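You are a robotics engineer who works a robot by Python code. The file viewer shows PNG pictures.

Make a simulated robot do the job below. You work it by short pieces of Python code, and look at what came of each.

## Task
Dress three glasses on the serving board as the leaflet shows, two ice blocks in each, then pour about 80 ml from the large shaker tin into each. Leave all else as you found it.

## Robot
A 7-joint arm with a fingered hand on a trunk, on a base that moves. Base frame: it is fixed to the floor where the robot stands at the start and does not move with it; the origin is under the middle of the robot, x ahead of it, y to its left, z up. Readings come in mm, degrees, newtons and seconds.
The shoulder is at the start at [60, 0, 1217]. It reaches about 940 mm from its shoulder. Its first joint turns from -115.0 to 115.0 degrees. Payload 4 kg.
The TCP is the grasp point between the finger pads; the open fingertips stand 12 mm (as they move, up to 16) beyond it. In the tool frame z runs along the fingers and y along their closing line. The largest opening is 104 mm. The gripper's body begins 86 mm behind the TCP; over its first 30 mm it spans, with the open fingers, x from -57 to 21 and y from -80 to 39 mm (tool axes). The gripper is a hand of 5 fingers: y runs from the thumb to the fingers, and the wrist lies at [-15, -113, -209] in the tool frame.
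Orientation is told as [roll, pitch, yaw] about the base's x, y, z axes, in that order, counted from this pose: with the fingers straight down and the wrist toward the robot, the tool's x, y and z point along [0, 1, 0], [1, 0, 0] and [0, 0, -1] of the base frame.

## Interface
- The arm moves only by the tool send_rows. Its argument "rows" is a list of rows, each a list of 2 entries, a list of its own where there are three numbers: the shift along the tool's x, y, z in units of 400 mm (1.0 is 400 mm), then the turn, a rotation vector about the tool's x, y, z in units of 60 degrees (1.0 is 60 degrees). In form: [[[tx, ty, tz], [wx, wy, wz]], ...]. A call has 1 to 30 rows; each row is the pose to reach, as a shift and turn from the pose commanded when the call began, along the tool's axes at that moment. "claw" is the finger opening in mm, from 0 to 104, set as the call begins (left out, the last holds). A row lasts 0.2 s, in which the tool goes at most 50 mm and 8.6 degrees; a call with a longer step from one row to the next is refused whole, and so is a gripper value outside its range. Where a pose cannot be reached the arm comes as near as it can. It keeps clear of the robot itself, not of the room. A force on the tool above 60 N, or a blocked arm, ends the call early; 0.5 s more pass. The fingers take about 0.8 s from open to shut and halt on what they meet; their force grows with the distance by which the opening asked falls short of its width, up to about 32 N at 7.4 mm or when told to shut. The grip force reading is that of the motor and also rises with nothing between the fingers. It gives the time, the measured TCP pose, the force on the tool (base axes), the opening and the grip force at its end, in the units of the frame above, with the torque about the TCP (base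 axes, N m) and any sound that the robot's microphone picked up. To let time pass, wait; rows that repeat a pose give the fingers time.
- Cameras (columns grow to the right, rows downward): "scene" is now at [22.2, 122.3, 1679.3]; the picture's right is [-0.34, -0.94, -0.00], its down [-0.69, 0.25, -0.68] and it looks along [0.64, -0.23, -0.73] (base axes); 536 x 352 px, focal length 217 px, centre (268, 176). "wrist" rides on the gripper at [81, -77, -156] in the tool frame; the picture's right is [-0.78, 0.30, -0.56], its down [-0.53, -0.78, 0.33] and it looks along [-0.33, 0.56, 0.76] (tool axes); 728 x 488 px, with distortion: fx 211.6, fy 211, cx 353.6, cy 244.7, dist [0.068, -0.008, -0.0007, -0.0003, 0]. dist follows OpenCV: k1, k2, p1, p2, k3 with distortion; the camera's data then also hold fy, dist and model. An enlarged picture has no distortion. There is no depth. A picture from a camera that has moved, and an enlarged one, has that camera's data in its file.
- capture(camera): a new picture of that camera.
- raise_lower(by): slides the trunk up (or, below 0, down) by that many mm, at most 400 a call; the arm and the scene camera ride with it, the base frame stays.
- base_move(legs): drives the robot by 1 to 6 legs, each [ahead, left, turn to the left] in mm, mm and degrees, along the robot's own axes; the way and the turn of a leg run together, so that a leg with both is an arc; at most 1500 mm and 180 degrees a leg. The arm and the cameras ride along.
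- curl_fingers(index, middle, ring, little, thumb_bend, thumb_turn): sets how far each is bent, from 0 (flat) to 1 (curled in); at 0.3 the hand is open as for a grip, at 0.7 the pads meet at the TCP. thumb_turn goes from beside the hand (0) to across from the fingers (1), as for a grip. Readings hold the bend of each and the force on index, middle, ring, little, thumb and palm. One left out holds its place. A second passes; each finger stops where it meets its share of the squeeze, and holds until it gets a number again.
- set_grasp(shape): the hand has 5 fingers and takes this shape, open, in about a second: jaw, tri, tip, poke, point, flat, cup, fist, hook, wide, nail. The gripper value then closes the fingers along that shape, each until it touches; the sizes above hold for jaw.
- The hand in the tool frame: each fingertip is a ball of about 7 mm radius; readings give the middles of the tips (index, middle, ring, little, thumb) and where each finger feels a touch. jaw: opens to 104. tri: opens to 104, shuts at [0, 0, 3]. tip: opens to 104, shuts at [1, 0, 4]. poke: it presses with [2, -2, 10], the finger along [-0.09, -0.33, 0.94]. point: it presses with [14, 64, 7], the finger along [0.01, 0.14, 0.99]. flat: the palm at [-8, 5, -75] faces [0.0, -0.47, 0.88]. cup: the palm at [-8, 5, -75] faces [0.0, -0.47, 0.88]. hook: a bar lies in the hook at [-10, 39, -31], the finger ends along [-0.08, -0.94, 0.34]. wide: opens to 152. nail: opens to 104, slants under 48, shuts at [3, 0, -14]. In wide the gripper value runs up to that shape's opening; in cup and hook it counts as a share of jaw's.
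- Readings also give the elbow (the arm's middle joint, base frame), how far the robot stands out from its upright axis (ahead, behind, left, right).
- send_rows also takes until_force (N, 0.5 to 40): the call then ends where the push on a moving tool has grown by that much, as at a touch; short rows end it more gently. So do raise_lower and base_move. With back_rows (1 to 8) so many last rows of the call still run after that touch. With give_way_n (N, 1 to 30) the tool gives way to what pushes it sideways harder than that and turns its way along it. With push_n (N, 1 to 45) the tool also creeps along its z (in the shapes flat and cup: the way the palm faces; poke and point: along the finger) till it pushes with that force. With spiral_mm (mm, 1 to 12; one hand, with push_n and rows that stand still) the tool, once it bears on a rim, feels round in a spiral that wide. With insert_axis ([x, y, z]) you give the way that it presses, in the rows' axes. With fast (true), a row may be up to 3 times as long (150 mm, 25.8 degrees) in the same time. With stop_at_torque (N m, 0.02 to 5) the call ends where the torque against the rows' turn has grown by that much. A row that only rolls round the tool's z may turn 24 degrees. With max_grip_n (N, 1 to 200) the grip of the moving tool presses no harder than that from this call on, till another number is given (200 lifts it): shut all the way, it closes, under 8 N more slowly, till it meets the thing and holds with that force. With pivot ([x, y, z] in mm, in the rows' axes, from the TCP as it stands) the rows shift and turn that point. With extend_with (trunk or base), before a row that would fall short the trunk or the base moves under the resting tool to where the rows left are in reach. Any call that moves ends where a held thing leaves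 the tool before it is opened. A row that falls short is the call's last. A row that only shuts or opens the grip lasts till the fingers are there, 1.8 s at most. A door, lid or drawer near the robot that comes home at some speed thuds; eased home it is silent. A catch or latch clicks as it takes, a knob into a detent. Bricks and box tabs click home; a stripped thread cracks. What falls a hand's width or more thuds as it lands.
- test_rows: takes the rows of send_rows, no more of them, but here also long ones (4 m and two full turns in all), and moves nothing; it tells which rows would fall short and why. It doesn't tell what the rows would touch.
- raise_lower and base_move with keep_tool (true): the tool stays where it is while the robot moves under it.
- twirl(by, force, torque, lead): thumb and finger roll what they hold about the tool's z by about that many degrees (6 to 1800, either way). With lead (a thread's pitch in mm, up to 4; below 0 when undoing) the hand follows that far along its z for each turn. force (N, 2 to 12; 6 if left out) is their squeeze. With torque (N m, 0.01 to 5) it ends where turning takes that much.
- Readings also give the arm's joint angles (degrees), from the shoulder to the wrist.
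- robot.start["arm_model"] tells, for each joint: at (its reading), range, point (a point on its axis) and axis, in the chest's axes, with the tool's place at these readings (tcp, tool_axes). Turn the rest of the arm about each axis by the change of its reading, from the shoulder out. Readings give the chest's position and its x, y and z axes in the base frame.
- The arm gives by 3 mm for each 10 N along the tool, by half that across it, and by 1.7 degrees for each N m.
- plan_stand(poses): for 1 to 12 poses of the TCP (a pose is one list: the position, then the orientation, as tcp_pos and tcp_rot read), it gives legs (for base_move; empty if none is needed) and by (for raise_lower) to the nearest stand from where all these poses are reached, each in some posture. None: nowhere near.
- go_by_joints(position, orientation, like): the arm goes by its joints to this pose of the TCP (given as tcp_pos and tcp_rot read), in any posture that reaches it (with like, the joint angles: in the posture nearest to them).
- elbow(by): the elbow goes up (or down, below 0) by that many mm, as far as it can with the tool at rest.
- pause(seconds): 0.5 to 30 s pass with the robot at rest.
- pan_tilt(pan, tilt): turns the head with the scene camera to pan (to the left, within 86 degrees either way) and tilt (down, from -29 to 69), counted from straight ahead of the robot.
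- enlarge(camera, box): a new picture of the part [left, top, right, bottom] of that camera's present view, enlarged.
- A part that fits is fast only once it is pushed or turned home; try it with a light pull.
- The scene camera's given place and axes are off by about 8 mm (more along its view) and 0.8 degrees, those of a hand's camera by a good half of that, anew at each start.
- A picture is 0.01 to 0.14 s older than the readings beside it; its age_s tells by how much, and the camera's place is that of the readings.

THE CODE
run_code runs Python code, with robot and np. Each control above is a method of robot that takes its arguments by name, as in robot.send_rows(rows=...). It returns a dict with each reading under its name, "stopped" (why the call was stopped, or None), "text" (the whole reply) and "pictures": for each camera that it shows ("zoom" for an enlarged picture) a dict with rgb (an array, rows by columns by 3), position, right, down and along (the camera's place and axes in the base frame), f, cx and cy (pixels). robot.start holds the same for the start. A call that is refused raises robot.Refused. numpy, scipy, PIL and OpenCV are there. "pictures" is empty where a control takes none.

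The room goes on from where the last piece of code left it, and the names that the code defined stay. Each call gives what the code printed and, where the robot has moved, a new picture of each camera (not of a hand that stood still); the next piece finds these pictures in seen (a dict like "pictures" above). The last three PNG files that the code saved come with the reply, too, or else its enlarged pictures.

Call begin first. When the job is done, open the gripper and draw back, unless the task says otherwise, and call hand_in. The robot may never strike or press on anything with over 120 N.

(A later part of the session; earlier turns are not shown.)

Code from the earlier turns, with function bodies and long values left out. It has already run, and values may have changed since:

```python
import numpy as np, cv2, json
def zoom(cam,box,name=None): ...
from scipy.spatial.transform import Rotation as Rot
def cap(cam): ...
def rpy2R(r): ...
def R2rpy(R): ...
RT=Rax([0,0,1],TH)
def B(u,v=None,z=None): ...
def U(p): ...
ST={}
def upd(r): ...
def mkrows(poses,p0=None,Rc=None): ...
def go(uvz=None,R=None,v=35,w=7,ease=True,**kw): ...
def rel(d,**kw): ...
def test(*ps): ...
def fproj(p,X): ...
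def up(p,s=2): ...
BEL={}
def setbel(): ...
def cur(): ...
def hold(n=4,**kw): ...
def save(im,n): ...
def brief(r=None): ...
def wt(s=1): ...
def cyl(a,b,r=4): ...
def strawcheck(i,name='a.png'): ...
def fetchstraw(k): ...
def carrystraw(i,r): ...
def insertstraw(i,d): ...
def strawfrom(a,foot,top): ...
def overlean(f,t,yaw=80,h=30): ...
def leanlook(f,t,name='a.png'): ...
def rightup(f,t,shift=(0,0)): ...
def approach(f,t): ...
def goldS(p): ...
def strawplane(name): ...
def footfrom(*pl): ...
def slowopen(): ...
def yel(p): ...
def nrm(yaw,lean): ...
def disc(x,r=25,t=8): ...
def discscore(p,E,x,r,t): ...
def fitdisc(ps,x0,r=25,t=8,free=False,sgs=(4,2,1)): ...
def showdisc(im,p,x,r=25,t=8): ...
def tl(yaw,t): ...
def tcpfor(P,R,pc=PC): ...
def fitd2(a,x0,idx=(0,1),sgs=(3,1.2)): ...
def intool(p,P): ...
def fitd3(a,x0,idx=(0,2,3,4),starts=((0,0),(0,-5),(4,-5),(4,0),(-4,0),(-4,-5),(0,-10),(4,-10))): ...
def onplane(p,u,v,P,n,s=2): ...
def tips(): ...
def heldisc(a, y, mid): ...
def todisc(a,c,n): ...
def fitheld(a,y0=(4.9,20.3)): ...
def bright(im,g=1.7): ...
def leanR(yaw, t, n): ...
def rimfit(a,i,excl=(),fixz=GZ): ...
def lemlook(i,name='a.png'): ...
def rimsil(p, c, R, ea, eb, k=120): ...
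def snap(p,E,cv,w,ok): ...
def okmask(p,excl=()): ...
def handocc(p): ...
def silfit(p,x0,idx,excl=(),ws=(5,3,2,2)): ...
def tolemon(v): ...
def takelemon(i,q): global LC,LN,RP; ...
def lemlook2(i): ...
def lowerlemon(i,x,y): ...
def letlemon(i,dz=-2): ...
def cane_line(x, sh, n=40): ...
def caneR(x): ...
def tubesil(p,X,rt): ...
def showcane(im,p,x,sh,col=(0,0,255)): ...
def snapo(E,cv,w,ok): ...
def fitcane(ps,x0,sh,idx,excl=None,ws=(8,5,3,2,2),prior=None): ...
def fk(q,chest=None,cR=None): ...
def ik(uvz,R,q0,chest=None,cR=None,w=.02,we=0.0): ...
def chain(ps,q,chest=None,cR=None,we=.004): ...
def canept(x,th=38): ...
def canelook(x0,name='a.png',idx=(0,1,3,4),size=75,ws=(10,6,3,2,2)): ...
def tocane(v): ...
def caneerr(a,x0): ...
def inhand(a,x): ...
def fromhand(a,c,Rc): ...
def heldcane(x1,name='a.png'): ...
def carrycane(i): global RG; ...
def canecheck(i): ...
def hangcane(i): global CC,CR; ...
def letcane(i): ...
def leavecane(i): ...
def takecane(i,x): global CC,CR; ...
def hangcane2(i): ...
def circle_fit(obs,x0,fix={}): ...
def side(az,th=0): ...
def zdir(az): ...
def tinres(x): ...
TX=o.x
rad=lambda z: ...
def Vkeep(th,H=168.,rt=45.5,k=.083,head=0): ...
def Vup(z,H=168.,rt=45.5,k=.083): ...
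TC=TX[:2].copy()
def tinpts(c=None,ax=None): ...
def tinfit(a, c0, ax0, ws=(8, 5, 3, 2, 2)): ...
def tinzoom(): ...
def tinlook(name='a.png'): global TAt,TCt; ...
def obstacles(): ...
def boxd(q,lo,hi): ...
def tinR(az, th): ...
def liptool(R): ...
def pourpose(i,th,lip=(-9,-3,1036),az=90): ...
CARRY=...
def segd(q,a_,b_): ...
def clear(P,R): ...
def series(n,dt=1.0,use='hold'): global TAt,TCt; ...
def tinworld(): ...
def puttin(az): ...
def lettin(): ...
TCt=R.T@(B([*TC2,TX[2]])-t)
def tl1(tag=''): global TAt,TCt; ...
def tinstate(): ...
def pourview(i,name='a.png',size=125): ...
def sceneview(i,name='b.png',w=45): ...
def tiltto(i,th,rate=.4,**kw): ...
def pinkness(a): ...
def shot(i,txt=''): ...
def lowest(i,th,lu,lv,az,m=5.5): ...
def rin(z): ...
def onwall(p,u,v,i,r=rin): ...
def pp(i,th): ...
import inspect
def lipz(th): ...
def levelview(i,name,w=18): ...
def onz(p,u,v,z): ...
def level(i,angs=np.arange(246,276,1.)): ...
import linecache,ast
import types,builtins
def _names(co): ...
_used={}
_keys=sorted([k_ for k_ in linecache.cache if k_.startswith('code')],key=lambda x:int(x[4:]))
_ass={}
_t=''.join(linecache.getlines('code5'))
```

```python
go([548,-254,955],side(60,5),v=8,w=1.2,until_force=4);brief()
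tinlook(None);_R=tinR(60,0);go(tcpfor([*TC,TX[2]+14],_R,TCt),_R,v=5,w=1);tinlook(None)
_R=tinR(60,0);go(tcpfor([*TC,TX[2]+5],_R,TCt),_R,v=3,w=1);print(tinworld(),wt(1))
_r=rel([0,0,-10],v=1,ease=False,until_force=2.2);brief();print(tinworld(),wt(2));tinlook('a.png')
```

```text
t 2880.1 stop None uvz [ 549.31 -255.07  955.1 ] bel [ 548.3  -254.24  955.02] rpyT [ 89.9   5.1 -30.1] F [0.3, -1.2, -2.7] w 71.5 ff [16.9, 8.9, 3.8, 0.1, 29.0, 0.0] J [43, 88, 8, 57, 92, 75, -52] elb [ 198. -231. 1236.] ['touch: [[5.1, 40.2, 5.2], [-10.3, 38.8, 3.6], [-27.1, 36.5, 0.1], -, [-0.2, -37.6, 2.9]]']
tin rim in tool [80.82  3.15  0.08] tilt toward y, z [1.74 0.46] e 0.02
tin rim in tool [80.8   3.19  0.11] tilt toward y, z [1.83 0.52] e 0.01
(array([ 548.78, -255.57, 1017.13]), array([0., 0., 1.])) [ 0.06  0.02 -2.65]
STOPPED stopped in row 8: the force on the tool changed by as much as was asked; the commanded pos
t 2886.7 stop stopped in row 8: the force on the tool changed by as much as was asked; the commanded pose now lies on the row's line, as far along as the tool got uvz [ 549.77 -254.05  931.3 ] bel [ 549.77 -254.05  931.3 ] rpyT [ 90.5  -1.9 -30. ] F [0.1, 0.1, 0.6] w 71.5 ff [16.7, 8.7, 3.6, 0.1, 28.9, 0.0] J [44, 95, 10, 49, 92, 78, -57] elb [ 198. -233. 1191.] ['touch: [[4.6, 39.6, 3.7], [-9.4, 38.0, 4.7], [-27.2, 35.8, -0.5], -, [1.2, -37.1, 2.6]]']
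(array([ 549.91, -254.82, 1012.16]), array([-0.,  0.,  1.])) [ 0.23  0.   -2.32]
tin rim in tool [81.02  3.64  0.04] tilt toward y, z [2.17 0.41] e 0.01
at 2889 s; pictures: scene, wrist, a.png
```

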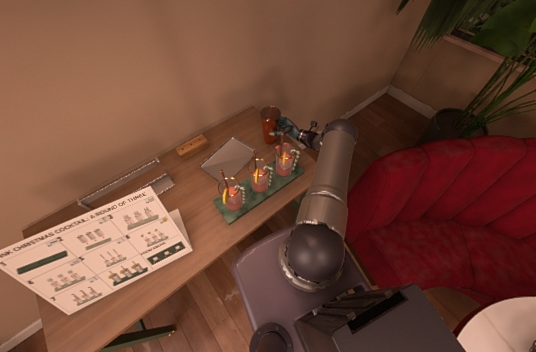

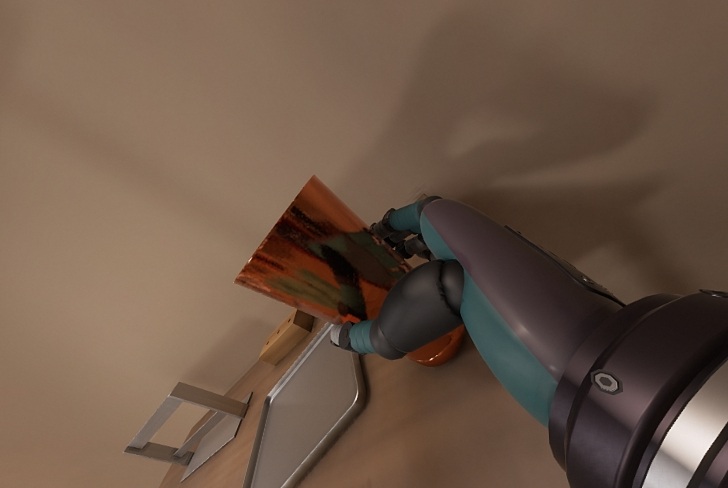

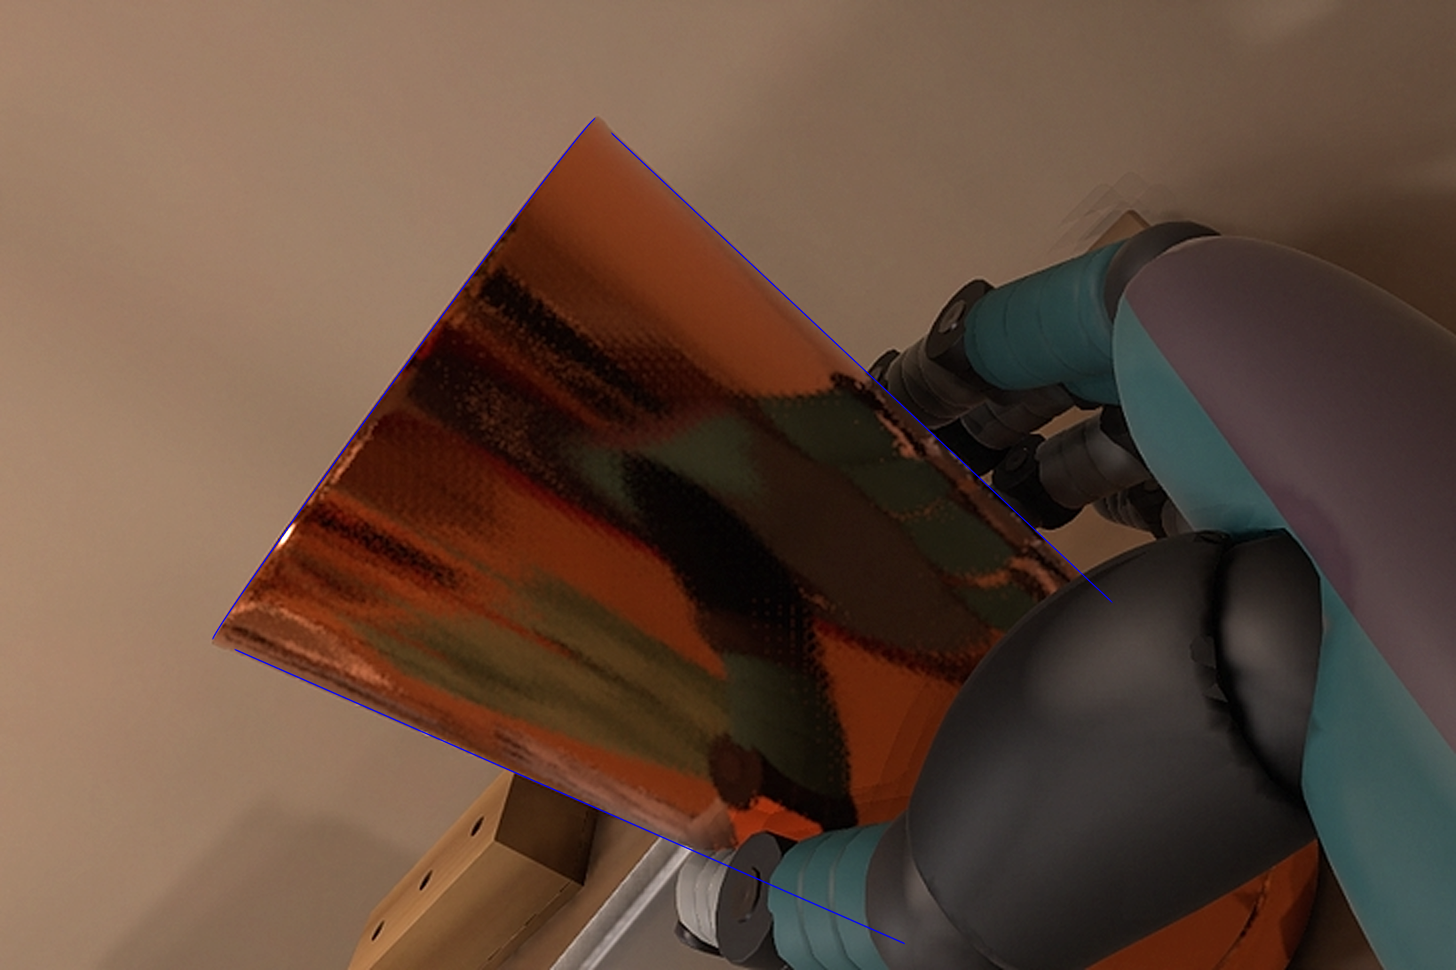

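```python
for _k in range(5):
    _f=wt(1.5)[2];print(_f)
    if _f>-.7: break
    rel([0,0,-.6],v=1)
hold(5,max_grip_n=12);print(ST['finger forces'],ST['shape']);hold(5,max_grip_n=4);print(ST['finger forces'],wt(1))
hold(6,claw=80);print(ST['finger forces'],ST['gripper_width'],ST['shape']);hold(5,claw=104);brief();tinlook('a.png');print(tinworld(),wt(2))
```

```text
-2.59
1.11
[9.9, 5.5, 3.3, 0.1, 18.8, 0.1] fingers
[4.0, 2.4, 1.6, 0.1, 7.3, 0.0] [ 0.53 -0.77  0.87]
[0.1, 0.0, 0.1, 0.0, 0.1, 0.0] 78.9 jaw
t 2898.7 stop None uvz [ 549.12 -254.19  930.7 ] bel [ 549.47 -254.39  931.16] rpyT [ 90.5  -1.8 -30. ] F [0.1, 0.0, -0.7] w 102.5 ff [0.0, 0.0, 0.1, 0.0, 0.0, 0.0] J [44, 95, 10, 50, 92, 78, -57] elb [ 195. -232. 1194.] []
tin rim in tool [81.77  2.44 -0.02] tilt toward y, z [1.92 0.42] e 0.03
(array([ 548.93, -254.93, 1012.96]), array([ 0., -0.,  1.])) [0.2  0.18 0.09]
at 2901 s; pictures: scene, wrist, a.png
```

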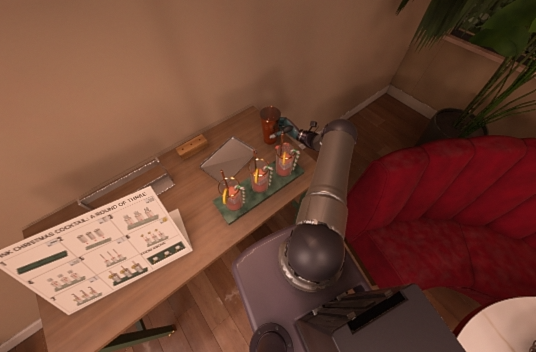

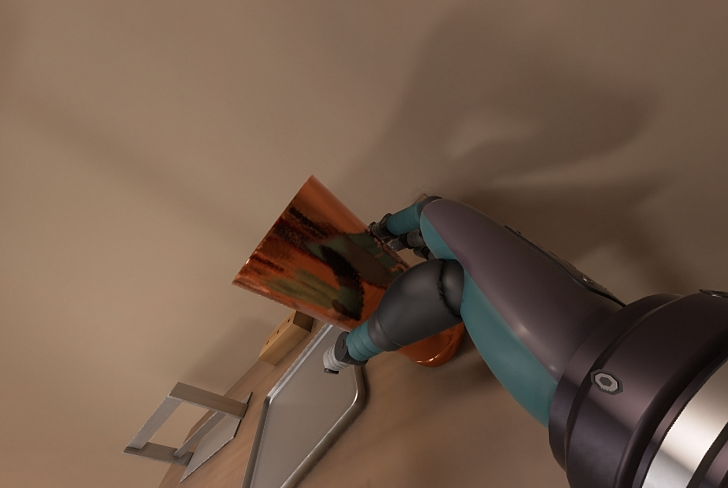

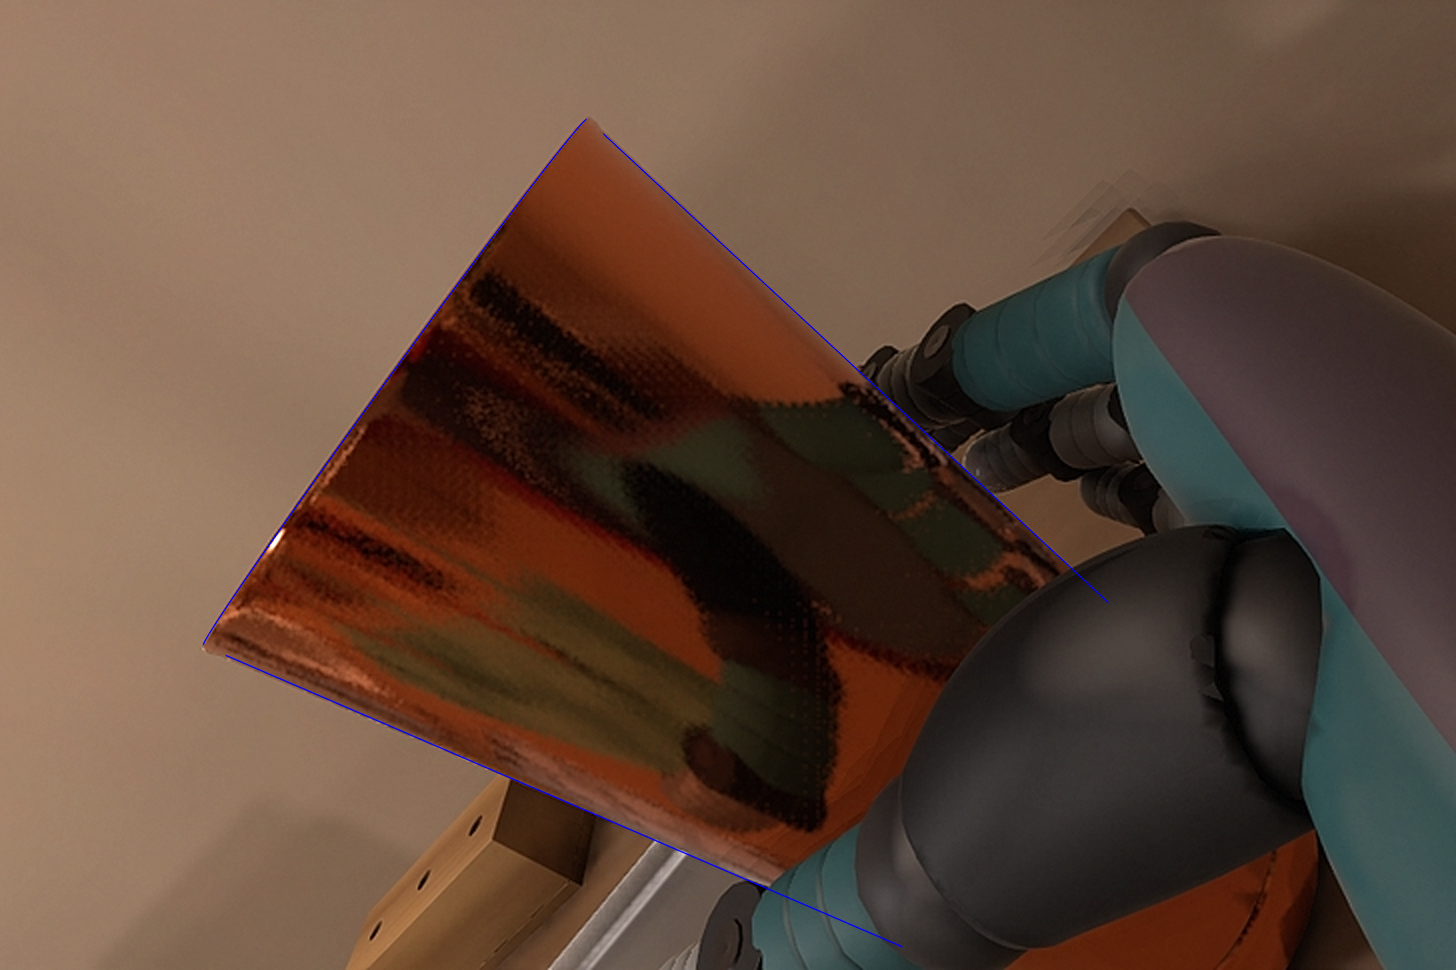

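```python
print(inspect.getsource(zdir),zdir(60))
_p=U(cur()[0]);_q=_p-115*np.array(zdir(60));print(_q,clear(_q,cur()[1]),test((_q,cur()[1]),(_q+[0,0,170],side(60,0))))
_r=go(_q,v=6,until_force=3);brief()
if not _r['stopped']:
    go(_q+[0,0,170],side(60,0),v=15);brief()
```

```text
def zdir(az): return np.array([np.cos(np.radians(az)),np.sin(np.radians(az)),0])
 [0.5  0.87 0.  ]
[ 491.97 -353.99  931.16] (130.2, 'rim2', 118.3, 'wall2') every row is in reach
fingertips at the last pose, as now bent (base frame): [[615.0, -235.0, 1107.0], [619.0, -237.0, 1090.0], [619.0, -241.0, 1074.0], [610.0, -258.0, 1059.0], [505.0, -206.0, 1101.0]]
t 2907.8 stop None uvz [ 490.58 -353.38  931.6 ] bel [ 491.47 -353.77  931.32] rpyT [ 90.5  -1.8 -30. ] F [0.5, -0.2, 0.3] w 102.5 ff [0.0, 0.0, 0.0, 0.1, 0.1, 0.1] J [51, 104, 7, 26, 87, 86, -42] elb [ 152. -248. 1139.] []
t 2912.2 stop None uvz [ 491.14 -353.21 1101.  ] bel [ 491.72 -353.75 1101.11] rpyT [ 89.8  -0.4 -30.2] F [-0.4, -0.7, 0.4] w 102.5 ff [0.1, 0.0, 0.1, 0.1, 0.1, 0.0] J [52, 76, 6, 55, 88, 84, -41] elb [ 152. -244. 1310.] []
at 2912 s; pictures: scene, wrist
```

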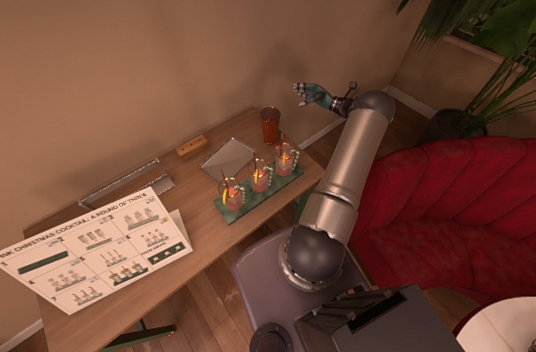

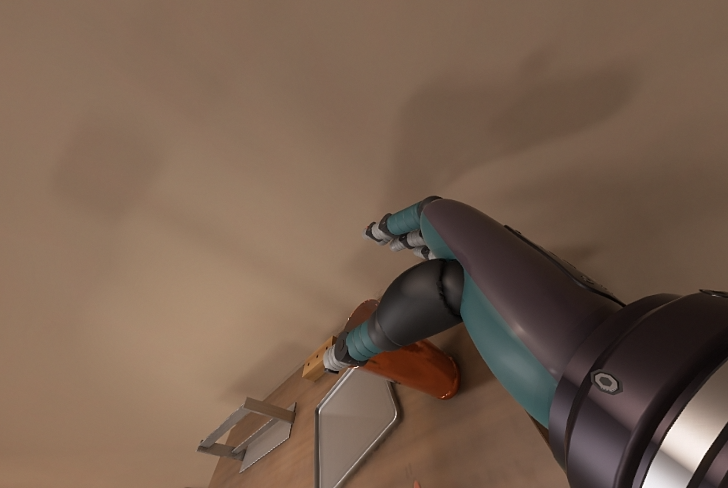

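```python
_t=([330,-380,1130],side(72,15));print(test(_t));go(*_t,v=20,w=3);brief()
upd(robot.pause(seconds=5))
_s=cap('scene');_c=fproj(_s,B([364,-52,950]))[0];print(_c)
_z=zoom('scene',[int(_c[0]-68),int(_c[1]-50),int(_c[0]+68),int(_c[1]+40)]);save(bright(up(_z),1.4),'a.png')
_z=zoom('scene',[0,178,200,322]);save(bright(up(_z),1.1),'b.png')
_z=zoom('scene',[95,85,335,243]);save(bright(up(_z),1.4),'c.png')
```

```text
every row is in reach
fingertips at the last pose, as now bent (base frame): [[465.0, -289.0, 1122.0], [466.0, -289.0, 1104.0], [462.0, -293.0, 1088.0], [453.0, -311.0, 1075.0], [355.0, -283.0, 1145.0]]
t 2915.7 stop None uvz [ 329.58 -381.15 1128.7 ] bel [ 329.89 -380.31 1129.65] rpyT [ 89.7  15.  -18.2] F [-0.3, -0.6, 0.1] w 102.5 ff [0.1, 0.0, 0.1, 0.0, 0.0, 0.0] J [61, 70, -4, 53, 73, 104, -26] elb [  95. -254. 1340.] []
[255.89 176.8 ]
at 2921 s; pictures: scene, wrist, a.png, b.png, c.png
```

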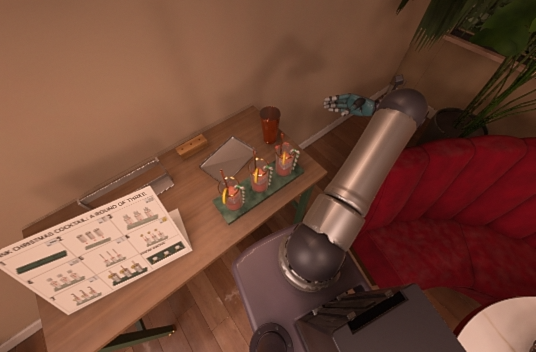

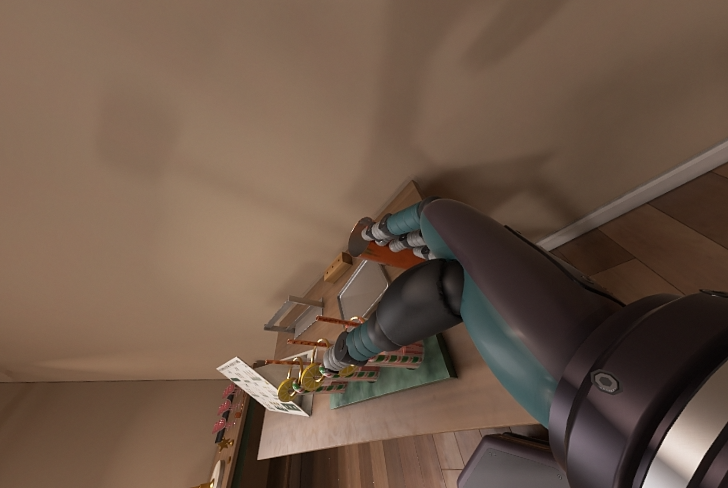

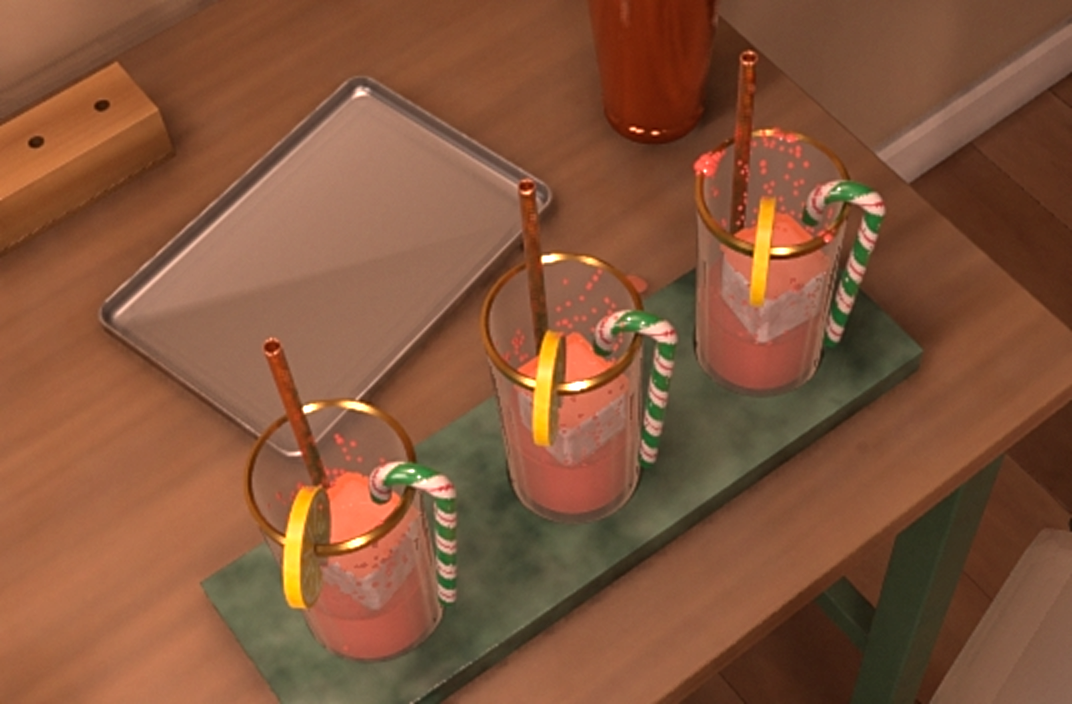

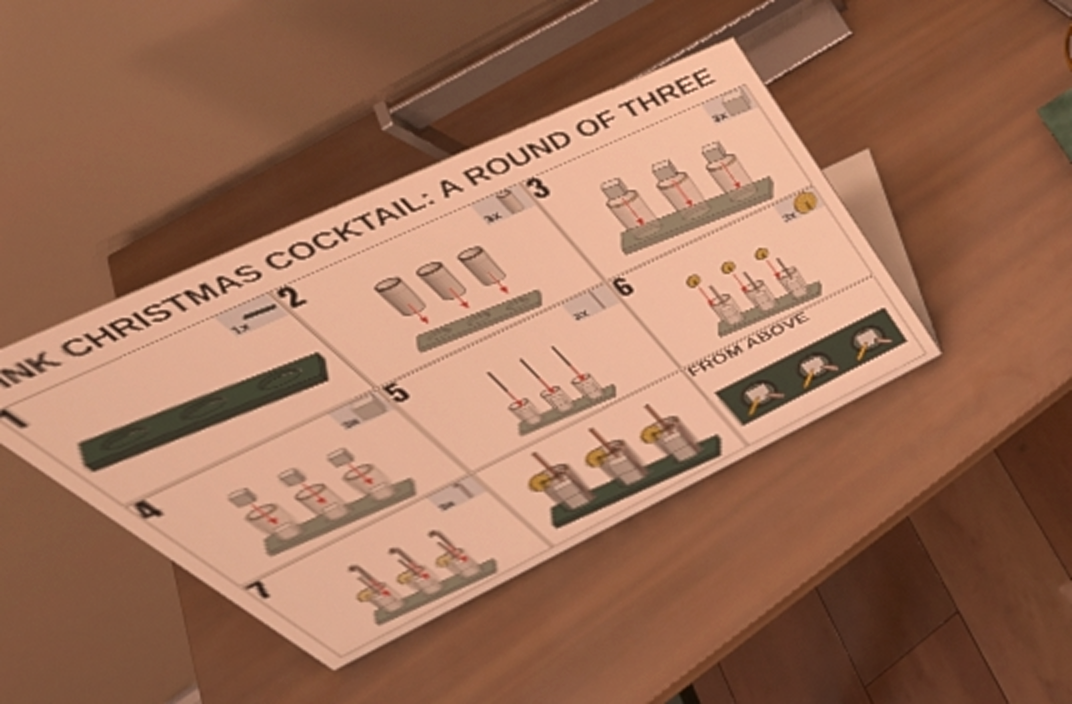

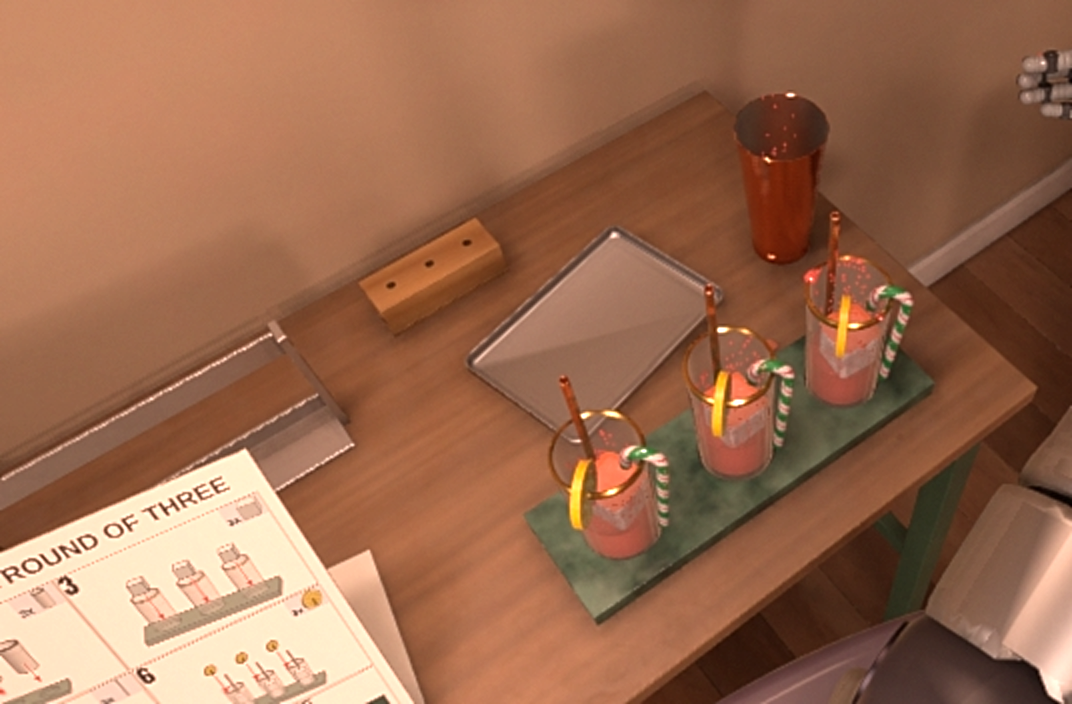

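Request:
hand_in()

```text
Handed in.
```

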